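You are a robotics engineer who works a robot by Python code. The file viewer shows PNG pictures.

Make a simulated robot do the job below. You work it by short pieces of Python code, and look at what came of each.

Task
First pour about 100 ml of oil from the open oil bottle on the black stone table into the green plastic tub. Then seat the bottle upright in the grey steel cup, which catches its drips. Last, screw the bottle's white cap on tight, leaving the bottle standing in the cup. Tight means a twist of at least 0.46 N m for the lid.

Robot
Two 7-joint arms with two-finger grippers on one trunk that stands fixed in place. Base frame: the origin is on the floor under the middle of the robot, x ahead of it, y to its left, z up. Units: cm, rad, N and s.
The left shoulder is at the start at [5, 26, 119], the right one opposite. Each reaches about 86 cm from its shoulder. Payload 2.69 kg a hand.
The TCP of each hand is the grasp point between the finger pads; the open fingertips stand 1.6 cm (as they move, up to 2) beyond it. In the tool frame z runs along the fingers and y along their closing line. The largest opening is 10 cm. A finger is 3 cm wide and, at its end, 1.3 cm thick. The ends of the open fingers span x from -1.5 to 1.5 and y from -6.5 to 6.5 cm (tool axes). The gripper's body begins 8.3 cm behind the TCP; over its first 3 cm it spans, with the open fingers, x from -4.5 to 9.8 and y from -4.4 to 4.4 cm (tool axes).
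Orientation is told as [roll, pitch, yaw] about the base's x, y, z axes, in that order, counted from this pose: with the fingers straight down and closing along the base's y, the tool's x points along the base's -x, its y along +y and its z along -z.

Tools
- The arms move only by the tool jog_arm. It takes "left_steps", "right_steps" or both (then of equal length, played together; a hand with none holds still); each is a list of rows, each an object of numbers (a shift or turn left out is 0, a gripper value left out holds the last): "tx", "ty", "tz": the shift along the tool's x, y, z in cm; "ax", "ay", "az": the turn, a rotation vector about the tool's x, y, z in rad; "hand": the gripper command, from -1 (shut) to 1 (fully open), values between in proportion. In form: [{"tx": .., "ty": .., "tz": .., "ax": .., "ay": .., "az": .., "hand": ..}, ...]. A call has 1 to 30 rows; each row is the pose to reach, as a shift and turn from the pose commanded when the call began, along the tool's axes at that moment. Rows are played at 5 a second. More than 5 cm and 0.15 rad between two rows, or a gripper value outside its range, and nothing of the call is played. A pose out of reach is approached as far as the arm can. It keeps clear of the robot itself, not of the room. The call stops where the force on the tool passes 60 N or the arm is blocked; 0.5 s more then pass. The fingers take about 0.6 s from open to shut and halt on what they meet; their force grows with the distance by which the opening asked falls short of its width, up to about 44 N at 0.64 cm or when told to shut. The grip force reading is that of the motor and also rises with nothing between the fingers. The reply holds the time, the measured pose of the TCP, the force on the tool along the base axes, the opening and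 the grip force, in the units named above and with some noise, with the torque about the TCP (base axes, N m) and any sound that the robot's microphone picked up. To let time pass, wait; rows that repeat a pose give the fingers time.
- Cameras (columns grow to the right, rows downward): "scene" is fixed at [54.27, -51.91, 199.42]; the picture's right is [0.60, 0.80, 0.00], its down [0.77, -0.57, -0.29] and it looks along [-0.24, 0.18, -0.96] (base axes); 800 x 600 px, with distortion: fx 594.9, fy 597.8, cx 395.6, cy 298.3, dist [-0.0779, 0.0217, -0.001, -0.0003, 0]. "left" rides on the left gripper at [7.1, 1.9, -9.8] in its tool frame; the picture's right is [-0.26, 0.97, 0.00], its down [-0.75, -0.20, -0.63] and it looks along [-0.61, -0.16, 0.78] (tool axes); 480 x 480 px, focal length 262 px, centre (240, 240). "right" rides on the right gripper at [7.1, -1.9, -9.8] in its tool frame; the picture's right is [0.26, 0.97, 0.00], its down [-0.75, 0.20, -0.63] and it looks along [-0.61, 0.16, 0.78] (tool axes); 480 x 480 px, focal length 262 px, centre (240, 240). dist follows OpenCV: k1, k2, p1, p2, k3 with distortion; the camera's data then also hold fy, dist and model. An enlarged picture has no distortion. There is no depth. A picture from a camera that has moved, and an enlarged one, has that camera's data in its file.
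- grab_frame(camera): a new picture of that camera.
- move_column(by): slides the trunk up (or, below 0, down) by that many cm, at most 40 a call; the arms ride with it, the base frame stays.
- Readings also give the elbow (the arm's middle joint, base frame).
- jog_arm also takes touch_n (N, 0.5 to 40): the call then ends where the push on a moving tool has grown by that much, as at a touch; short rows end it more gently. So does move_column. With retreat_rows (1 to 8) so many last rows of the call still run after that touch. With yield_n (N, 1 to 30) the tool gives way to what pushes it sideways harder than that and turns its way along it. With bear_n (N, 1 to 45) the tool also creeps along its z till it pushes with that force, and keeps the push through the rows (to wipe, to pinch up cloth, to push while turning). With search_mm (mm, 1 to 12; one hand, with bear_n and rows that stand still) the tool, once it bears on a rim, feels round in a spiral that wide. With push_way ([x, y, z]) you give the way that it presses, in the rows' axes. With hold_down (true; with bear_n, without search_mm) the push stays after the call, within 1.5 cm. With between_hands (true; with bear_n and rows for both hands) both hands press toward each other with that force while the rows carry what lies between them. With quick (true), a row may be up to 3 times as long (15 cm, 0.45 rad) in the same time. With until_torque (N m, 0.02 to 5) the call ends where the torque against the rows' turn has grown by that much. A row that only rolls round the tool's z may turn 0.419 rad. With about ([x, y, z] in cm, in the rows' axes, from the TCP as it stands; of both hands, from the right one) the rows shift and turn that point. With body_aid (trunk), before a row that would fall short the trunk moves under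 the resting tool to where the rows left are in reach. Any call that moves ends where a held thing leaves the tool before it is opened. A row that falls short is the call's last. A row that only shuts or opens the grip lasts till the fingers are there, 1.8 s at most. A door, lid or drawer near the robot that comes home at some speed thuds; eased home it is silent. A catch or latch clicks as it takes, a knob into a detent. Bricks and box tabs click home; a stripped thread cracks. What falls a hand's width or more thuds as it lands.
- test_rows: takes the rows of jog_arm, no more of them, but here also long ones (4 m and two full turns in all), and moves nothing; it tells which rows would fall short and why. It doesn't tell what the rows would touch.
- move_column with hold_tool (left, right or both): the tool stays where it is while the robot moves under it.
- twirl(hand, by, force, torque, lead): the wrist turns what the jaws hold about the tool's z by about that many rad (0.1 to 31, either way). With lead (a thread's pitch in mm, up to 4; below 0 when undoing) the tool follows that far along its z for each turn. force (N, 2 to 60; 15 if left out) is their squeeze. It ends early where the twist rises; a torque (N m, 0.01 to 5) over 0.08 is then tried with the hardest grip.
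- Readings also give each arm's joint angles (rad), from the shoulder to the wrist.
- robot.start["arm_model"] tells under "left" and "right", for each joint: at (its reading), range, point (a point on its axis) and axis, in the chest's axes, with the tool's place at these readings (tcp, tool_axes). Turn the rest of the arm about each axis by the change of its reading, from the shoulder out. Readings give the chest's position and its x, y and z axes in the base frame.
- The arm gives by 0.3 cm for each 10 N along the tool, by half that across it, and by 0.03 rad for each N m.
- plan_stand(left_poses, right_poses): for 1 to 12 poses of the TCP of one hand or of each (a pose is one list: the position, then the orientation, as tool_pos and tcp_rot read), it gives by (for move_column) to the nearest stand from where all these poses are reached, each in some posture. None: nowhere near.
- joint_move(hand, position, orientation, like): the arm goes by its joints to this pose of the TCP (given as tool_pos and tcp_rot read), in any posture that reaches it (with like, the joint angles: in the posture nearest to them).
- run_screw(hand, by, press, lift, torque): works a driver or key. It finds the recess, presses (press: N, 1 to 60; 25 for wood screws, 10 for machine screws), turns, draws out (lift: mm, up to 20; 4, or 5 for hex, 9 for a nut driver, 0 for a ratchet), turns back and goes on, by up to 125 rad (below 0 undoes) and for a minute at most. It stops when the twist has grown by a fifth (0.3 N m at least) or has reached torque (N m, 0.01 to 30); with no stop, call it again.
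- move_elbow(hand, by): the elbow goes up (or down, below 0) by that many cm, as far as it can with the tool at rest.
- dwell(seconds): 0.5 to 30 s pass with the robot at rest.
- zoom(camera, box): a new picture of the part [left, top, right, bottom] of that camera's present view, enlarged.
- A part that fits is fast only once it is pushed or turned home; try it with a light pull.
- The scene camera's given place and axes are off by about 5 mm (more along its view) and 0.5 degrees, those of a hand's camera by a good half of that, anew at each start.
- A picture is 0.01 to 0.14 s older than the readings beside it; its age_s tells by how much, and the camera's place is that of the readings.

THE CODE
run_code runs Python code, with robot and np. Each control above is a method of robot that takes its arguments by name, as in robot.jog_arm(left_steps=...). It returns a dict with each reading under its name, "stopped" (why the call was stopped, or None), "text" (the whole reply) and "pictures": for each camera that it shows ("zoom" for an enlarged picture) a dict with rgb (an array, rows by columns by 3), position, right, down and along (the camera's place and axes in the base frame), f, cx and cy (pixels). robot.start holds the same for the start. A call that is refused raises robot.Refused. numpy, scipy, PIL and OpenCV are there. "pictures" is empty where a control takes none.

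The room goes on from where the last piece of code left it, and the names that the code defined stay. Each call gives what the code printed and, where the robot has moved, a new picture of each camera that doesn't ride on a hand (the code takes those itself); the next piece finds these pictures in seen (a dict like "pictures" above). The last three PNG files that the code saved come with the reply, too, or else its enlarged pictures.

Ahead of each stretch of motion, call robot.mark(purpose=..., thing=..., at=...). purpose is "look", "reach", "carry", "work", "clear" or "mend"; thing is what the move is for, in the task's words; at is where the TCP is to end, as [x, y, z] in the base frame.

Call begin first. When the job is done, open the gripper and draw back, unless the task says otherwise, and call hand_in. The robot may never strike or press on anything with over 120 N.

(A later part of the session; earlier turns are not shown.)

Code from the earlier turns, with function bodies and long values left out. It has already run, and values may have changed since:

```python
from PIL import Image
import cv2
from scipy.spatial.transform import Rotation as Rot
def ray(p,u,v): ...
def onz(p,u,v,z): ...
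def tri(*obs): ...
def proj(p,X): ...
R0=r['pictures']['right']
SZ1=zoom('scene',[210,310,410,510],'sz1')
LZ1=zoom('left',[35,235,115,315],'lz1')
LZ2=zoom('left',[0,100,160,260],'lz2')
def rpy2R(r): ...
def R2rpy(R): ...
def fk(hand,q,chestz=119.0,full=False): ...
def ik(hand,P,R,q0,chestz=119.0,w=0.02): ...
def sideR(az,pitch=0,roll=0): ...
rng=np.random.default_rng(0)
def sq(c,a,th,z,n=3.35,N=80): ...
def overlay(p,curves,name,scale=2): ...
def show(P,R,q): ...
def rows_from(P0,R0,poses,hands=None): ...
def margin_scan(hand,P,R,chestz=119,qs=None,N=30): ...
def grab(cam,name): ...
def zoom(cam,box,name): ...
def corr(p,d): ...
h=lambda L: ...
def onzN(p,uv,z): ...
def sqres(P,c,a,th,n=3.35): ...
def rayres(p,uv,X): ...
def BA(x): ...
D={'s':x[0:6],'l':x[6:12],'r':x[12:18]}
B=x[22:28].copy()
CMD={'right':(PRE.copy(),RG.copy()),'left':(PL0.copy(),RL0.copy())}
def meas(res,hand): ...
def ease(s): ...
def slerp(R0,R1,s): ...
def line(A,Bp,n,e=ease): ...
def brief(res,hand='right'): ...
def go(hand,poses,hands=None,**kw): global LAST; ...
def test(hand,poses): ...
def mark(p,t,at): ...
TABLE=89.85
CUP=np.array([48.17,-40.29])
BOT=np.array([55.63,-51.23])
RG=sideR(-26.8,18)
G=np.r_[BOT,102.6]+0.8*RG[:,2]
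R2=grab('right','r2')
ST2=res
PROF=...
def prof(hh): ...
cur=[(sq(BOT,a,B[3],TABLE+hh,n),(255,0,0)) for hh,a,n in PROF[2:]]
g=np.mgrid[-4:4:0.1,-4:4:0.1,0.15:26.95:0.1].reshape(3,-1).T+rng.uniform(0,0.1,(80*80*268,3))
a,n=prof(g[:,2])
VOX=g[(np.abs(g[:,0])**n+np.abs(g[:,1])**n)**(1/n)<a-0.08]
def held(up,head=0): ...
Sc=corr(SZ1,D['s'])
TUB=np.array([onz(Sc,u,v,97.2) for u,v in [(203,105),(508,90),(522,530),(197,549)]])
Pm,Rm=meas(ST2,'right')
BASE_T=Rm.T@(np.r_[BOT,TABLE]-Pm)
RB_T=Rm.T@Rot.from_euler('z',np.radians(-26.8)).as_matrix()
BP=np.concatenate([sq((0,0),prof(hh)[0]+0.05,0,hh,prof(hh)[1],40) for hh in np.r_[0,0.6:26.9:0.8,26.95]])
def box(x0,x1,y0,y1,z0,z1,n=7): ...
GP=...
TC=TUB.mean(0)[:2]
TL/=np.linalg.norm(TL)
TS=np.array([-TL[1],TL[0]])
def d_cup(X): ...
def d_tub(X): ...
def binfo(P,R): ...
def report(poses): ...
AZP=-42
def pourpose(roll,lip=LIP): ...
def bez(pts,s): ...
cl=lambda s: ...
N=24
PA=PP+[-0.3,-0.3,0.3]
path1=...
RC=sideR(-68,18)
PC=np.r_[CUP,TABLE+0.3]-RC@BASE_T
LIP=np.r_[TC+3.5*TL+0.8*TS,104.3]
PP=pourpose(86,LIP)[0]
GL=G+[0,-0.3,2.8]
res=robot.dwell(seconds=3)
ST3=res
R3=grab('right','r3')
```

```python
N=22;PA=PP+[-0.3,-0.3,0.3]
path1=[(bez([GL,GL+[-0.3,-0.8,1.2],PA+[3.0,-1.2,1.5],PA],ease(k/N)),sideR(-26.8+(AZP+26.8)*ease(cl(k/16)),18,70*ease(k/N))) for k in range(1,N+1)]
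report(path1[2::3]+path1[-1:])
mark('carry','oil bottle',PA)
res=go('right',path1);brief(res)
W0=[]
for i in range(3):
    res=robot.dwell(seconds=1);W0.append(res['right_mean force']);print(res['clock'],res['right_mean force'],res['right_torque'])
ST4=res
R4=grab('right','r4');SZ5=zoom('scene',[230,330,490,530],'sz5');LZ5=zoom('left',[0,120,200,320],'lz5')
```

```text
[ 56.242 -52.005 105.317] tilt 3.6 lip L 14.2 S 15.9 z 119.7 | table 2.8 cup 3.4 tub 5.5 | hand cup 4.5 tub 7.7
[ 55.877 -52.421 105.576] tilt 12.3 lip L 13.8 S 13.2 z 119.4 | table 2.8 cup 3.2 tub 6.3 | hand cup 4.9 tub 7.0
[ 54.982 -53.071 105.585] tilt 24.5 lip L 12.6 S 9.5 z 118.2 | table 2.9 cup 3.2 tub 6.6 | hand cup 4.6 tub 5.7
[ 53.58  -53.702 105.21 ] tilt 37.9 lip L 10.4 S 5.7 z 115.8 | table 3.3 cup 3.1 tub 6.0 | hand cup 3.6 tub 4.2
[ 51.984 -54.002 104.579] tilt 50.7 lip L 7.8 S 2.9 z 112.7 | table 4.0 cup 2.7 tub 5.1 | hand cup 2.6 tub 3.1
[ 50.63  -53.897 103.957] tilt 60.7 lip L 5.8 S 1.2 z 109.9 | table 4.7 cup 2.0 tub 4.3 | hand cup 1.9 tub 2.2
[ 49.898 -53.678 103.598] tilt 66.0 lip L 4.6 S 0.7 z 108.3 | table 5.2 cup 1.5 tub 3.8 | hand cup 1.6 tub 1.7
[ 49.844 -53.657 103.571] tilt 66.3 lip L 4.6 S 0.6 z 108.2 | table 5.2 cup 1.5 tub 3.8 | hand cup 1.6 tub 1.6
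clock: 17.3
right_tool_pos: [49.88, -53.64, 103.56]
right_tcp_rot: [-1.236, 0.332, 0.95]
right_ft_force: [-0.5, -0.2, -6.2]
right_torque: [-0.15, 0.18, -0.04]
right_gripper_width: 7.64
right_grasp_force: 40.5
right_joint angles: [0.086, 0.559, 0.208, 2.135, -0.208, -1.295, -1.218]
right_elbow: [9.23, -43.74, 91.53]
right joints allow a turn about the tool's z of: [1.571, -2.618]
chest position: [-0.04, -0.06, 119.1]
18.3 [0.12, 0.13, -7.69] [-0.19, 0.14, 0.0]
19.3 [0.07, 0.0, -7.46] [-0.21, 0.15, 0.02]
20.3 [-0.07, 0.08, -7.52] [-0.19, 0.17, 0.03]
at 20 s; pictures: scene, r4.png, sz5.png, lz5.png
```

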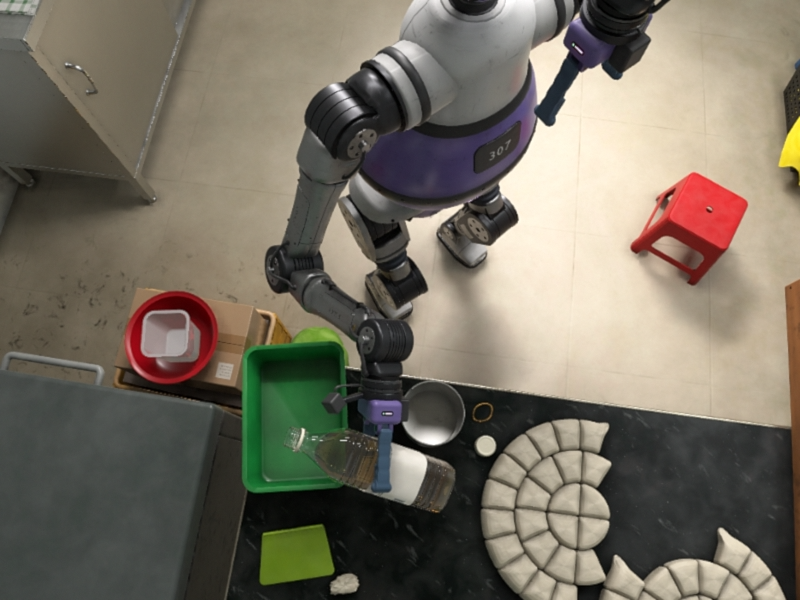

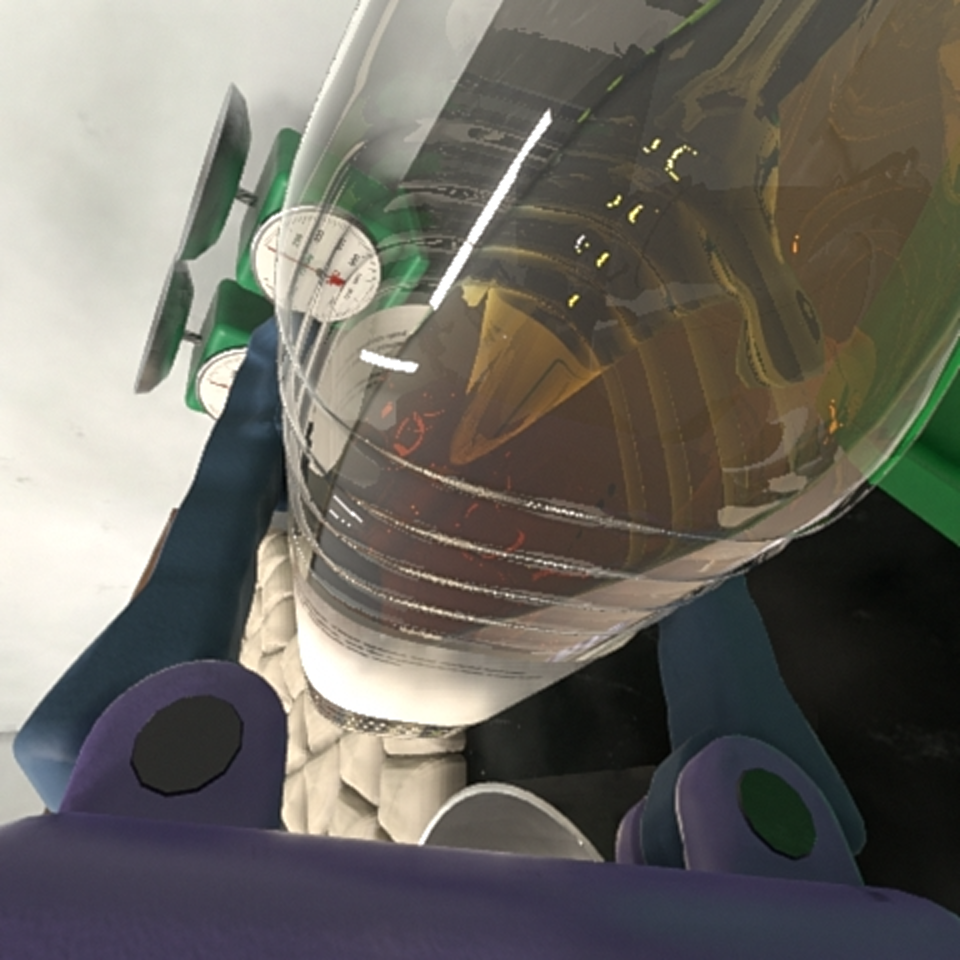

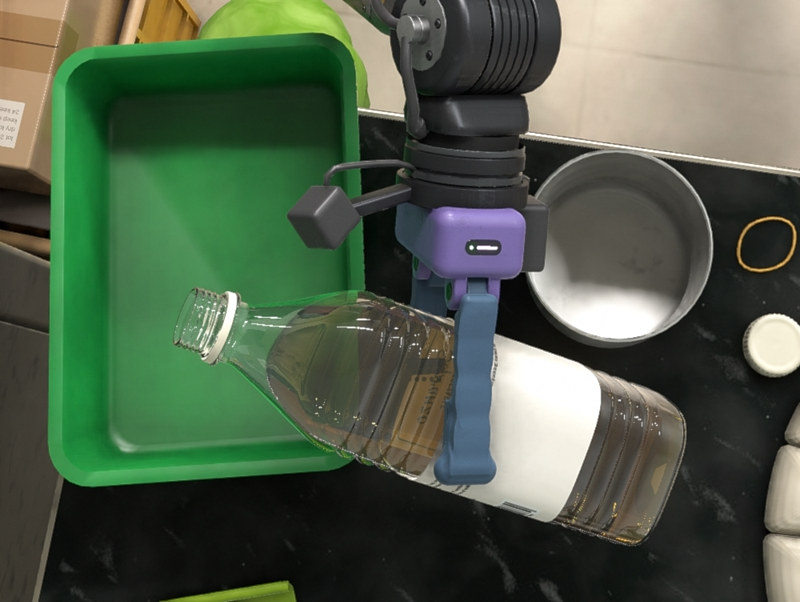

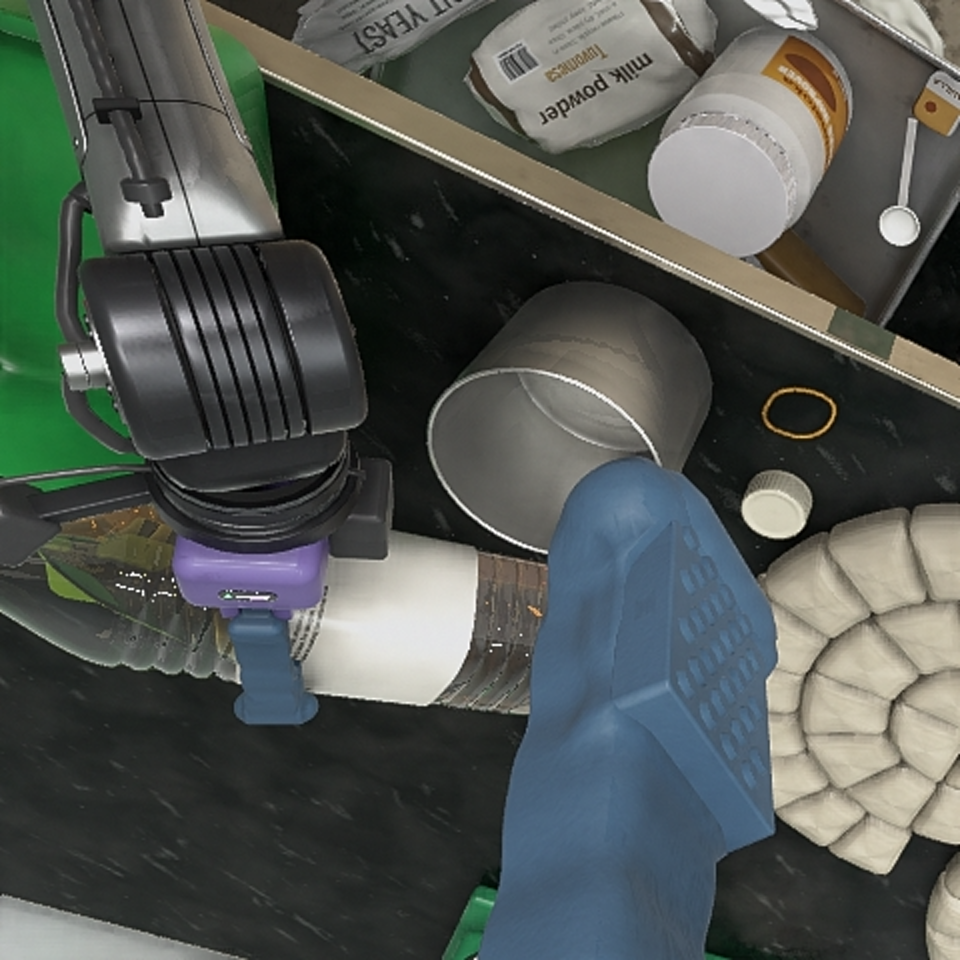

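```python
def tilt_of(res): 
    P,R=meas(res,'right');return np.degrees(np.arccos(binfo(P,R)[1][2]))
mark('work','oil bottle',PP)
ROLL=81
res=go('right',line(CMD['right'],(PP,sideR(AZP,18,ROLL)),10));brief(res);print(tilt_of(res))
res=robot.dwell(seconds=1);W0.append(res['right_mean force']);print(res['clock'],res['right_mean force'],res['right_torque'],tilt_of(res))
if res['right_mean force'][2]>-7.15:
    ROLL=74;res=go('right',line(CMD['right'],(PP,sideR(AZP,18,ROLL)),3));print('backed')
SZ6=zoom('scene',[245,395,365,485],'sz6')
```

```text
clock: 22.5
right_tool_pos: [50.13, -53.32, 103.22]
right_tcp_rot: [-1.249, 0.146, 0.888]
right_ft_force: [-0.8, -0.1, -8.7]
right_torque: [-0.18, 0.14, -0.03]
right_gripper_width: 7.64
right_grasp_force: 39.8
right_joint angles: [0.11, 0.473, 0.234, 2.128, -0.237, -1.271, -1.103]
right_elbow: [9.98, -41.53, 89.87]
right joints allow a turn about the tool's z of: [1.222, -2.793]
chest position: [-0.04, -0.06, 119.1]
76.65113417597833
23.7 [-0.01, 0.2, -7.51] [-0.19, 0.17, 0.04] 76.65113417597833
at 24 s; pictures: scene, sz6.png
```

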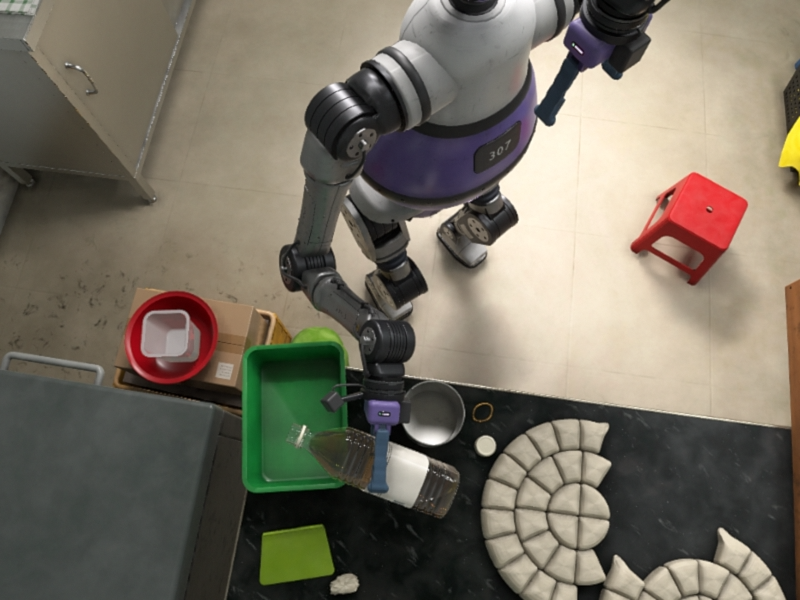

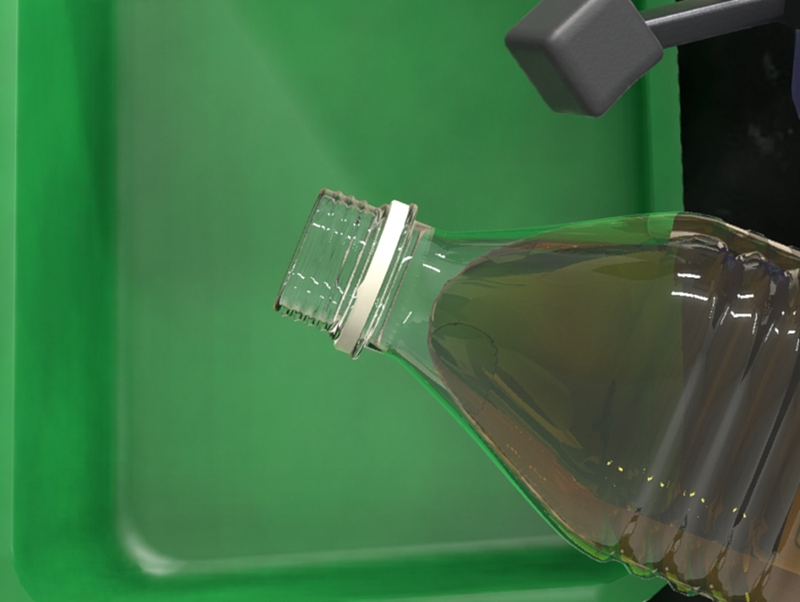

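```python
NP=6000
th0=rng.normal(80.2,1.2,NP);kk=np.exp(rng.normal(np.log(14),0.9,NP));pp=rng.uniform(1.0,2.5,NP);bl=rng.normal(7.59,0.04,NP);sl=rng.normal(46,4,NP)
V=np.zeros(NP);lw=np.zeros(NP)
def flow(V,th): return kk*(np.maximum(sl*(th-th0)-V,0)/100)**pp
def adv(V,tha,thb,T):
    n=max(1,int(np.ceil(T/0.05)));acc=np.zeros(NP)
    for i in range(n):
        th=tha+(thb-tha)*(i+.5)/n
        V=V+np.minimum(flow(V,th)*T/n,np.maximum(sl*(th-th0)-V,0));acc+=V/n
    return V,acc
def wm(a): 
    w=np.exp(lw-lw.max());return float((w*a).sum()/w.sum())
mark('work','oil into green plastic tub',PP)
tprev=res['clock'];th=tilt_of(res);log=[];pics=[]
def roll_to(r_,n):
    global V,th,tprev,ROLL
    ROLL=r_;rr=go('right',line(CMD['right'],(PP,sideR(AZP,18,r_)),n));t2=tilt_of(rr)
    T=rr['clock']-tprev;V,_=adv(V,th,th,0.3);V,_=adv(V,th,t2,max(T-0.4,0.05));V,_=adv(V,t2,t2,0.1);th=t2;tprev=rr['clock'];return rr
roll_to(87.3,8);since=0
for it in range(60):
    rr=robot.dwell(seconds=0.6);T=rr['clock']-tprev;tprev=rr['clock'];th=tilt_of(rr)
    V,_=adv(V,th,th,max(T-0.6,0.001));V,Vm=adv(V,th,th,0.6)
    F=-rr['right_mean force'][2];lw+=-0.5*((F-(bl-0.00902*Vm))/0.15)**2
    v,qf=wm(V),wm(flow(V,th));log.append((rr['clock'],th,F,(7.59-F)/0.00902,v,qf));since+=1
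    raw=np.mean([a[3] for a in log[-3:]])
    if v+0.6*qf>=98 or (len(log)>=3 and raw>108): break
    if it in (1,6): pics.append(robot.zoom(camera='scene',box=[235,380,395,500])['pictures']['zoom']['rgb'])
    if since>=4 and qf<(7 if v<75 else 3.5) and ROLL<92: roll_to(ROLL+0.6,1);since=0
res=roll_to(81,4)
for a in log: print(np.round(a,2))
print('est',wm(V),'th0',wm(th0),'k',wm(kk),'p',wm(pp))
res=robot.dwell(seconds=4);brief(res);print((7.59+res['right_mean force'][2])/0.00902,tilt_of(res))
for i,p_ in enumerate(pics): Image.fromarray(p_).save(f'p{i}.png')
SZ7=zoom('scene',[245,395,365,485],'sz7')
```

```text
[26.6  82.33  7.22 41.02 32.53 17.66]
[ 27.4   82.33   7.8  -23.28   9.47   3.88]
[28.6  82.33  7.15 48.78 27.67  5.97]
[29.4  82.33  7.27 35.48 33.76  5.49]
[30.9  82.97  7.3  32.15 41.09  7.92]
[31.7  82.97  7.14 49.89 48.5   6.95]
[32.6  82.97  7.05 59.87 56.22  6.05]
[33.9  82.97  6.98 67.63 64.59  4.96]
[35.6  83.17  6.93 73.17 73.63  4.95]
[36.5  83.17  6.99 66.52 75.5   4.21]
[37.3  83.2   6.76 92.02 81.3   4.09]
[ 38.3   83.2    6.61 108.65  89.33   3.79]
[39.1  83.2   6.81 86.47 91.21  3.38]
[ 40.8   83.92   6.76  92.02 100.42   6.8 ]
est 102.85134147416613 th0 80.15602264832603 k 16.15407282035158 p 1.716725368748095
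clock: 46.4
right_tool_pos: [50.15, -53.4, 103.26]
right_tcp_rot: [-1.252, 0.146, 0.886]
right_ft_force: [-0.6, 0.1, -7.0]
right_mean force: [-0.06, 0.02, -6.83]
right_torque: [-0.13, 0.16, -0.01]
right_gripper_width: 7.64
right_grasp_force: 39.3
right_joint angles: [0.106, 0.473, 0.234, 2.129, -0.239, -1.269, -1.1]
right_elbow: [9.69, -41.34, 89.99]
chest position: [-0.05, -0.05, 119.1]
84.2572062084257 76.70153537284818
at 46 s; pictures: scene, p0.png, p1.png, sz7.png
```

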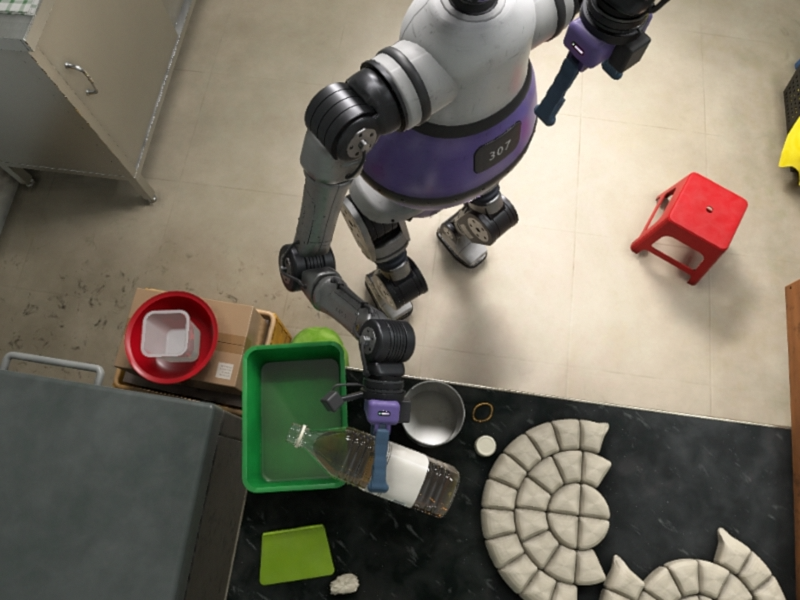

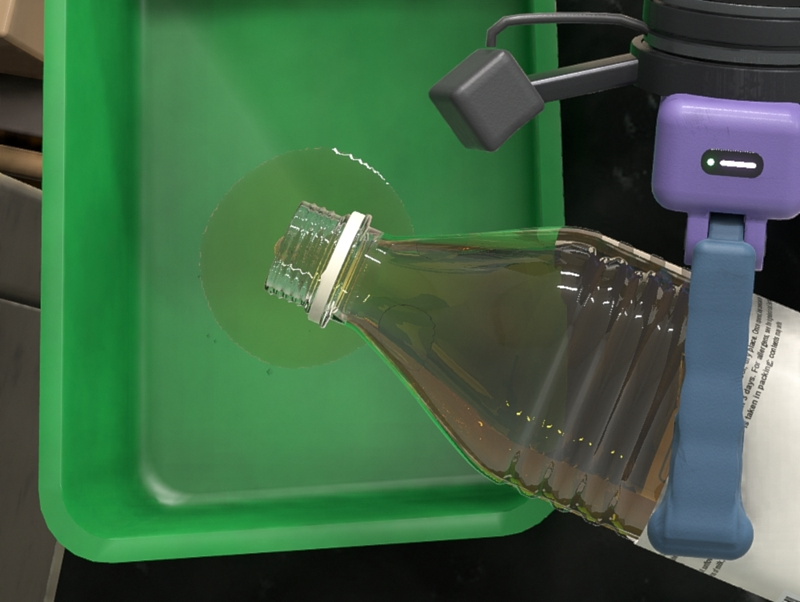

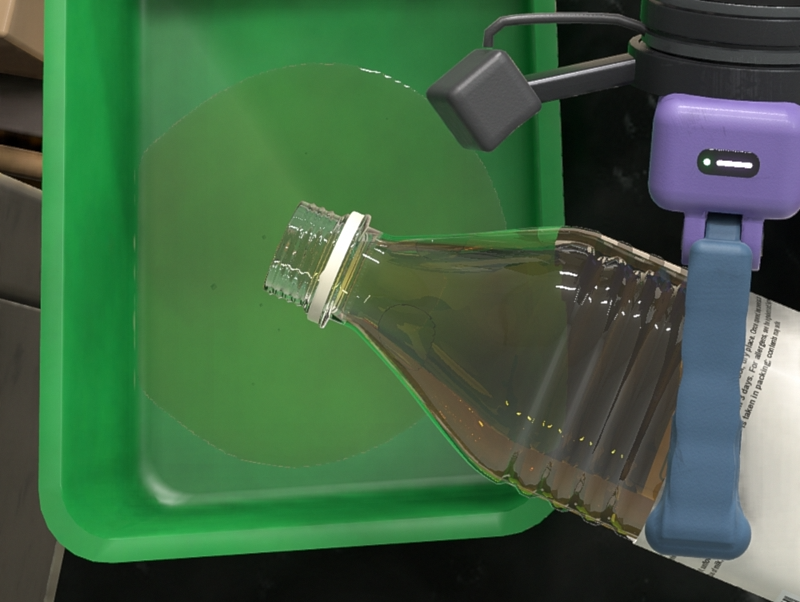

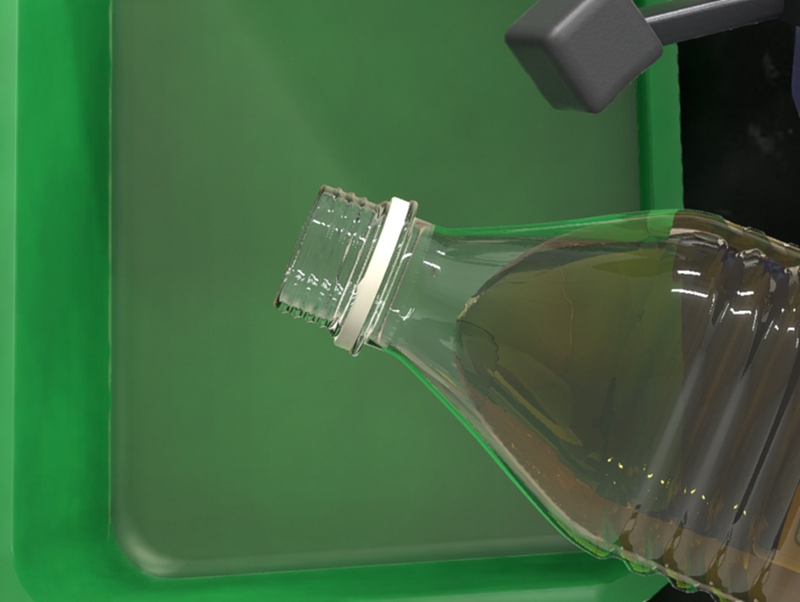

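```python
ST5=res
res=robot.dwell(seconds=8);print(res['right_mean force'],(7.59+res['right_mean force'][2])/0.00902)
a_=cv2.resize(SZ6['rgb'][180:600,260:800],None,fx=2,fy=2,interpolation=cv2.INTER_CUBIC);b_=cv2.resize(SZ7['rgb'][180:600,260:800],None,fx=2,fy=2,interpolation=cv2.INTER_CUBIC)
Image.fromarray(np.clip(a_*1.7,0,255).astype(np.uint8)).save('a.png');Image.fromarray(np.clip(b_*1.7,0,255).astype(np.uint8)).save('b.png')
SZ8=zoom('scene',[220,330,460,510],'sz8')
```

```text
[-0.01, -0.1, -6.62] 107.53880266075384
at 54 s; pictures: scene, a.png, b.png, sz8.png
```

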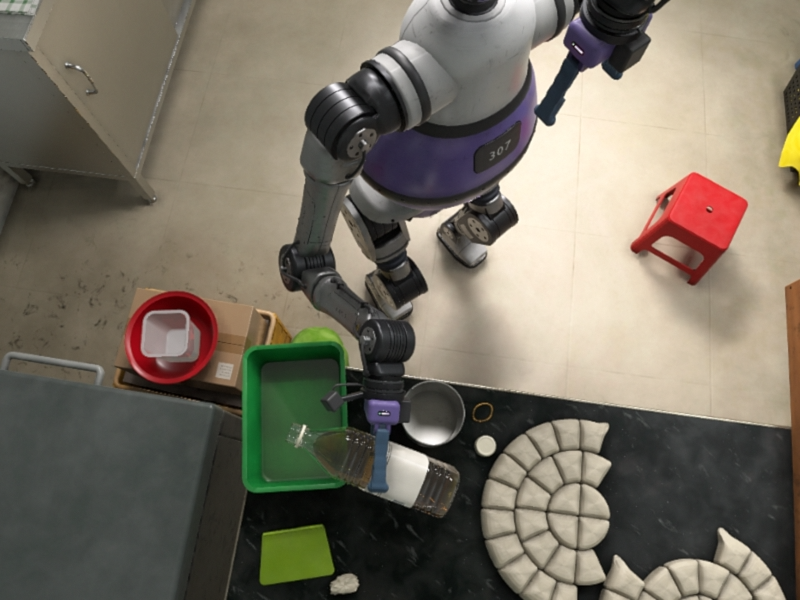

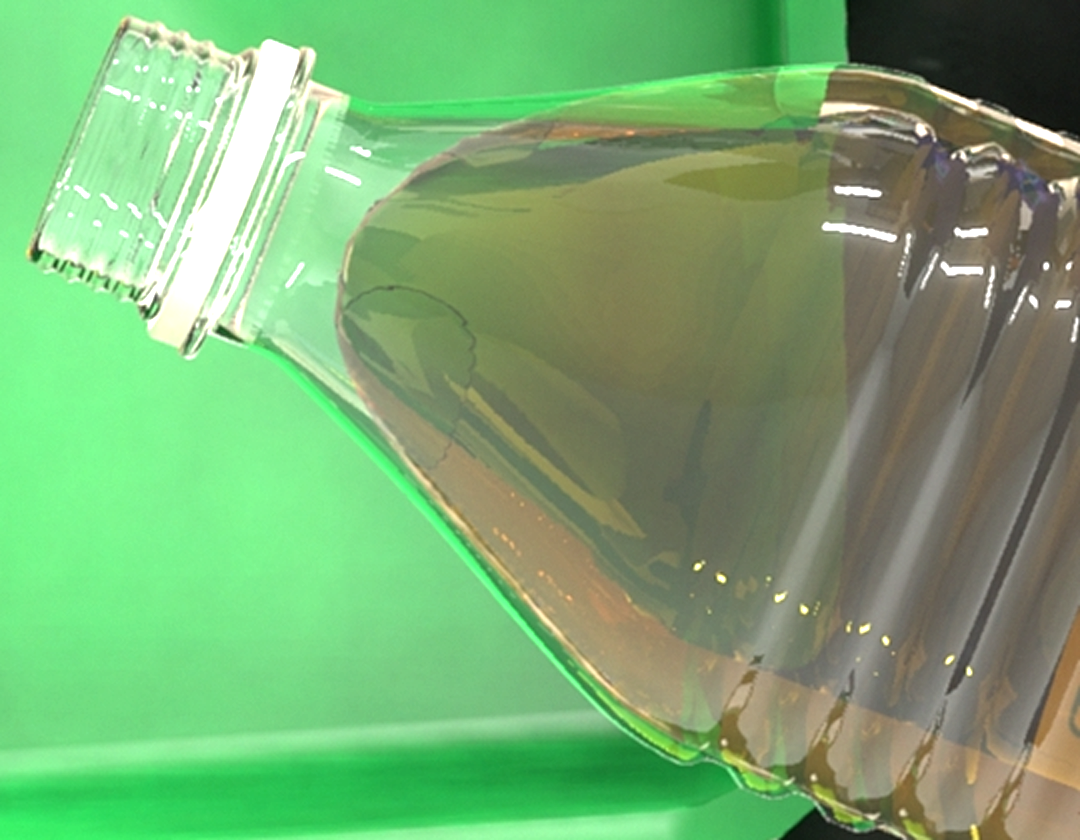

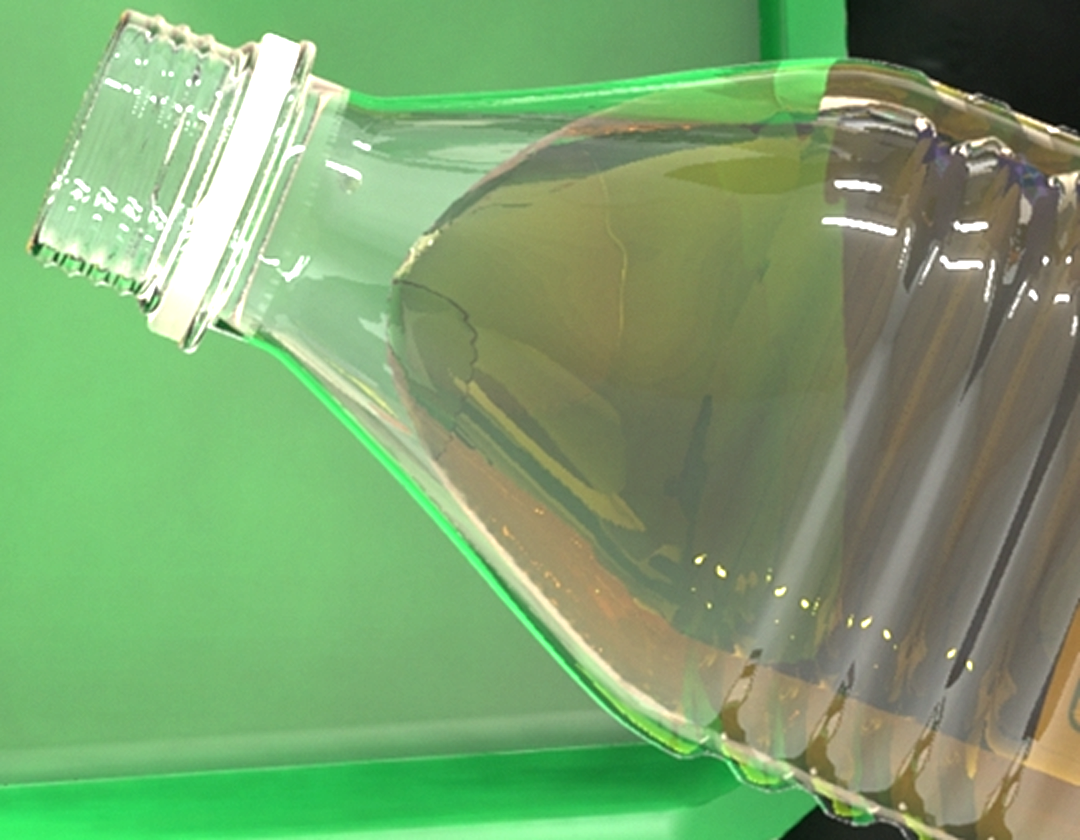

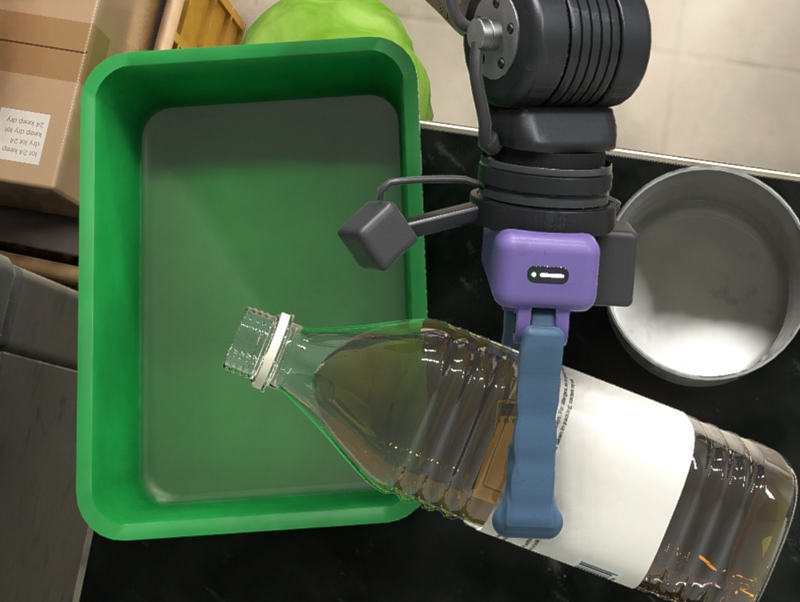

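```python
RC=sideR(-68,18);PC=np.r_[CUP,TABLE+0.3]-RC@BASE_T;PCU=PC+[0,0,10.5]
N=26
path2=[(bez([PP,PP+[0.5,-0.5,8],PCU+[1.5,-7,1.8],PCU],ease(k/N)),sideR(AZP+(-68-AZP)*ease(cl((k-3)/(N-3))),18,81*(1-ease(cl(k/(N-3)))))) for k in range(1,N+1)]
report(path2[1::2]);print(test('right',path2+[(PC,RC)]))
```

```text
[ 50.168 -53.377 103.671] tilt 74.9 lip L 4.0 S 0.8 z 106.2 | table 6.8 cup 2.0 tub 3.7 | hand cup 2.0 tub 2.3
[ 50.225 -53.377 104.747] tilt 70.5 lip L 4.4 S 0.9 z 108.4 | table 7.1 cup 2.1 tub 4.9 | hand cup 2.8 tub 2.9
[ 50.281 -53.225 106.275] tilt 63.9 lip L 4.6 S 1.5 z 111.5 | table 7.5 cup 2.1 tub 6.5 | hand cup 4.0 tub 4.4
[ 50.303 -52.787 108.015] tilt 55.5 lip L 4.7 S 2.7 z 115.1 | table 8.1 cup 1.9 tub 8.0 | hand cup 5.5 tub 6.2
[ 50.26  -51.969 109.736] tilt 46.1 lip L 4.6 S 4.7 z 118.8 | table 8.6 cup 1.2 tub 9.0 | hand cup 7.1 tub 7.9
[ 50.136 -50.749 111.249] tilt 36.1 lip L 4.3 S 7.3 z 122.1 | table 9.2 cup 0.7 tub 9.5 | hand cup 8.6 tub 9.8
[ 49.928 -49.182 112.419] tilt 26.3 lip L 3.9 S 10.4 z 124.8 | table 9.8 cup 0.6 tub 9.5 | hand cup 10.0 tub 11.7
[ 49.65  -47.387 113.18 ] tilt 17.2 lip L 3.4 S 13.7 z 126.6 | table 10.3 cup 1.0 tub 9.3 | hand cup 11.2 tub 13.4
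[ 49.33  -45.527 113.541] tilt 9.5 lip L 2.8 S 16.8 z 127.6 | table 10.8 cup 1.4 tub 9.4 | hand cup 12.0 tub 14.8
[ 49.004 -43.786 113.578] tilt 3.8 lip L 2.3 S 19.3 z 127.9 | table 11.0 cup 1.7 tub 9.7 | hand cup 12.2 tub 15.7
[ 48.717 -42.347 113.423] tilt 0.7 lip L 2.3 S 20.9 z 127.9 | table 11.0 cup 1.7 tub 10.2 | hand cup 12.1 tub 16.3
[ 48.515 -41.377 113.232] tilt 0.4 lip L 2.4 S 21.9 z 127.7 | table 10.9 cup 1.5 tub 10.6 | hand cup 12.0 tub 16.5
[ 48.44  -41.024 113.145] tilt 0.4 lip L 2.1 S 22.2 z 127.6 | table 10.8 cup 1.4 tub 10.8 | hand cup 11.9 tub 16.6
every row is in reach
at 54 s; pictures: scene
```

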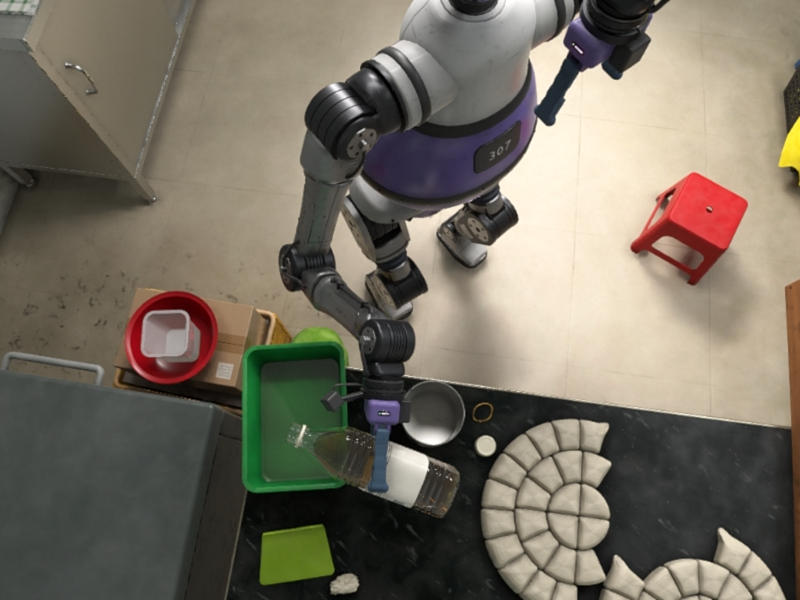

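```python
path2=[(bez([PP,PP+[0.8,-1.8,10.5],PCU+[1.8,-7.5,2.8],PCU],ease(k/N)),sideR(AZP+(-68-AZP)*ease(cl((k-3)/(N-3))),18,81*(1-ease(cl(k/(N-3)))))) for k in range(1,N+1)]
cm=min(d_cup(binfo(P,R)[0]+BP@binfo(P,R)[3].T) for P,R in path2[:-3]);print(cm);assert cm>1.4
mark('carry','oil bottle into grey steel cup',PC)
res=go('right',path2);brief(res);ST6=res;print(PCU)
R5=grab('right','r5');SZ9=zoom('scene',[370,360,500,460],'sz9');L5=grab('left','l5')
```

```text
1.7120808394546856
clock: 59.9
right_tool_pos: [48.53, -40.92, 113.15]
right_tcp_rot: [-0.01, 1.255, 1.951]
right_ft_force: [-0.6, -0.2, -6.4]
right_torque: [-0.04, -0.03, -0.03]
right_gripper_width: 7.64
right_grasp_force: 39.4
right_joint angles: [0.611, 0.243, -0.257, 2.087, -0.951, -1.972, -2.517]
right_elbow: [25.34, -33.63, 93.94]
right joints allow a turn about the tool's z of: [2.269, -0.524]
chest position: [-0.06, -0.04, 119.1]
[ 48.44  -41.024 113.145]
at 60 s; pictures: scene, r5.png, sz9.png, l5.png
```

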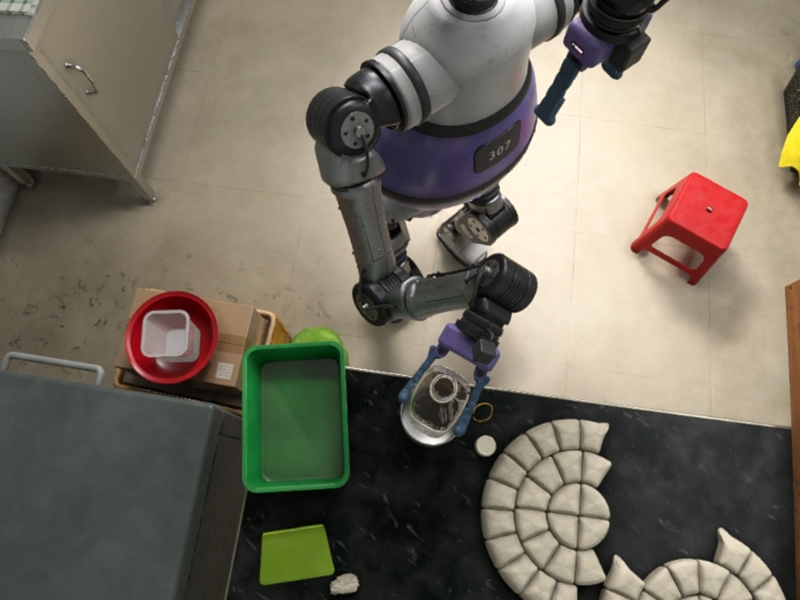

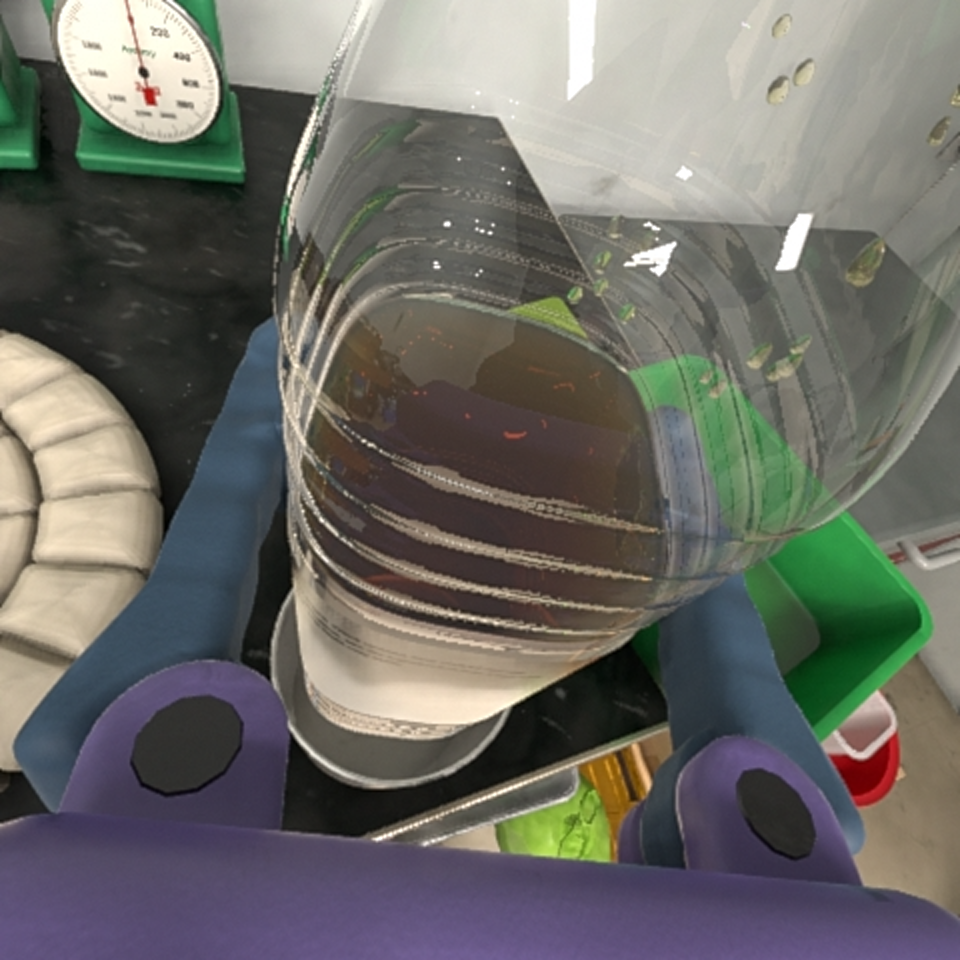

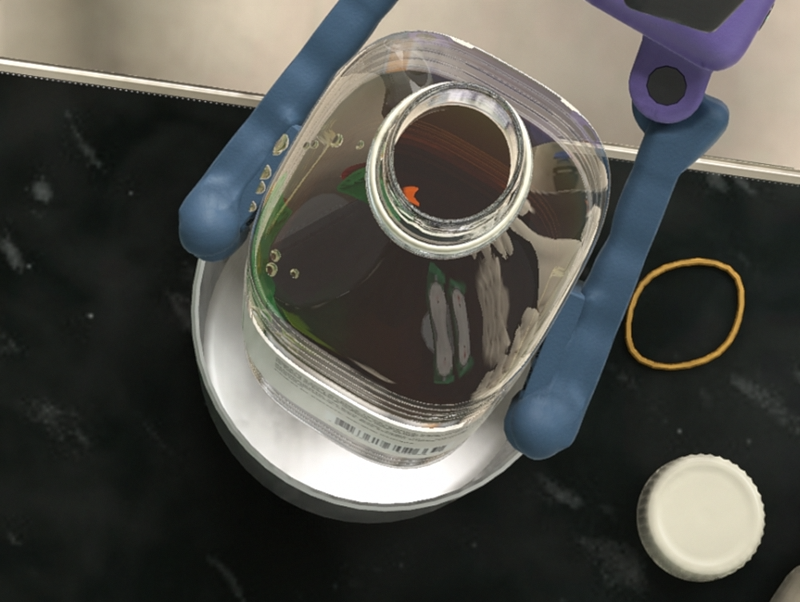

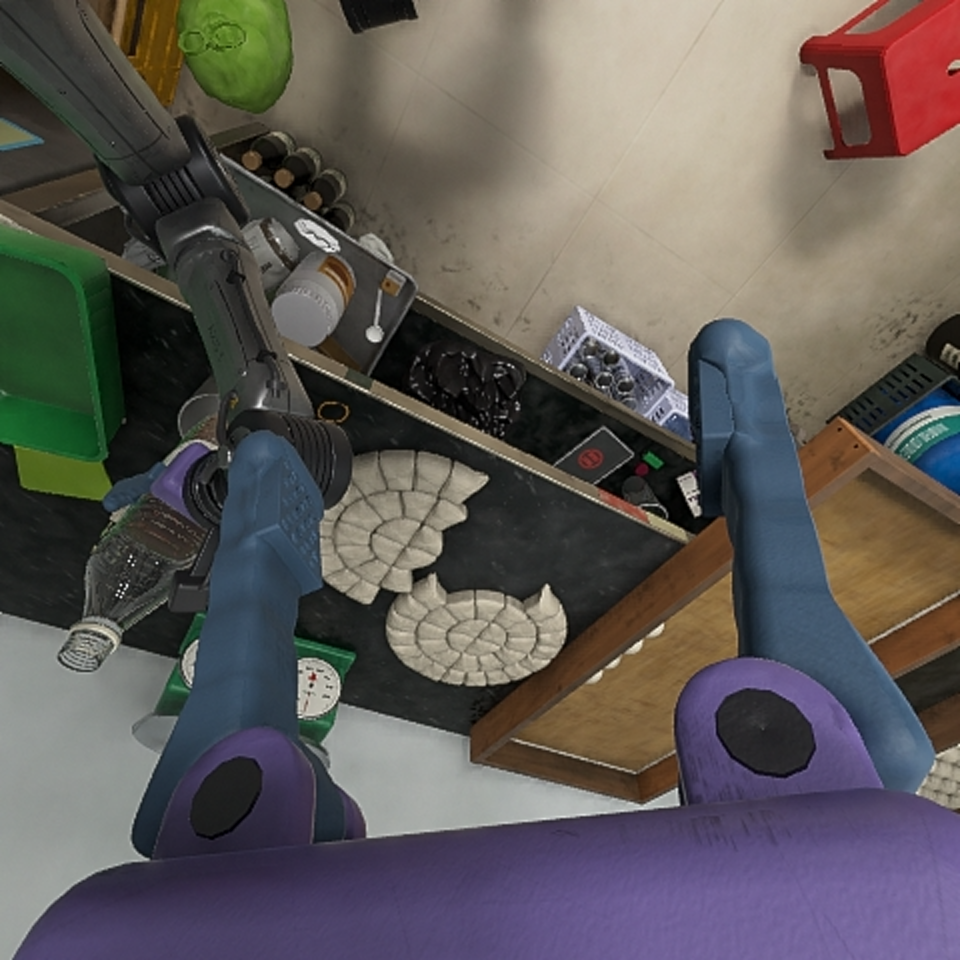

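```python
def bcurve(res,a,hh,n=3.35):
    base,up,lip,Rb=binfo(*meas(res,'right'));return base+sq((0,0),a,0,hh,n)@Rb.T
cur=[(sq(CUP,5.32,0,99.17,2),(255,0,0)),(bcurve(ST6,3.95,0.6),(0,255,0)),(bcurve(ST6,3.98,B[4]-TABLE),(0,0,255)),(bcurve(ST6,1.6,26.95,2),(255,0,0))]
overlay(corr(SZ9,D['s']),cur,'ov',1.5)
overlay(corr(R5,D['r']),cur[:3]+[(bcurve(ST6,3.85,15.45-1.85),(255,255,0))],'ov2')
overlay(corr(R3,D['r']),[(bcurve(ST3,3.85,15.45),(255,255,0))],'ov3')
print(binfo(*meas(ST6,'right'))[:2])
```

```text
(array([ 48.284, -40.154, 100.656]), array([-0.002, -0.01 ,  1.   ]))
at 60 s; pictures: ov.png, ov2.png, ov3.png
```

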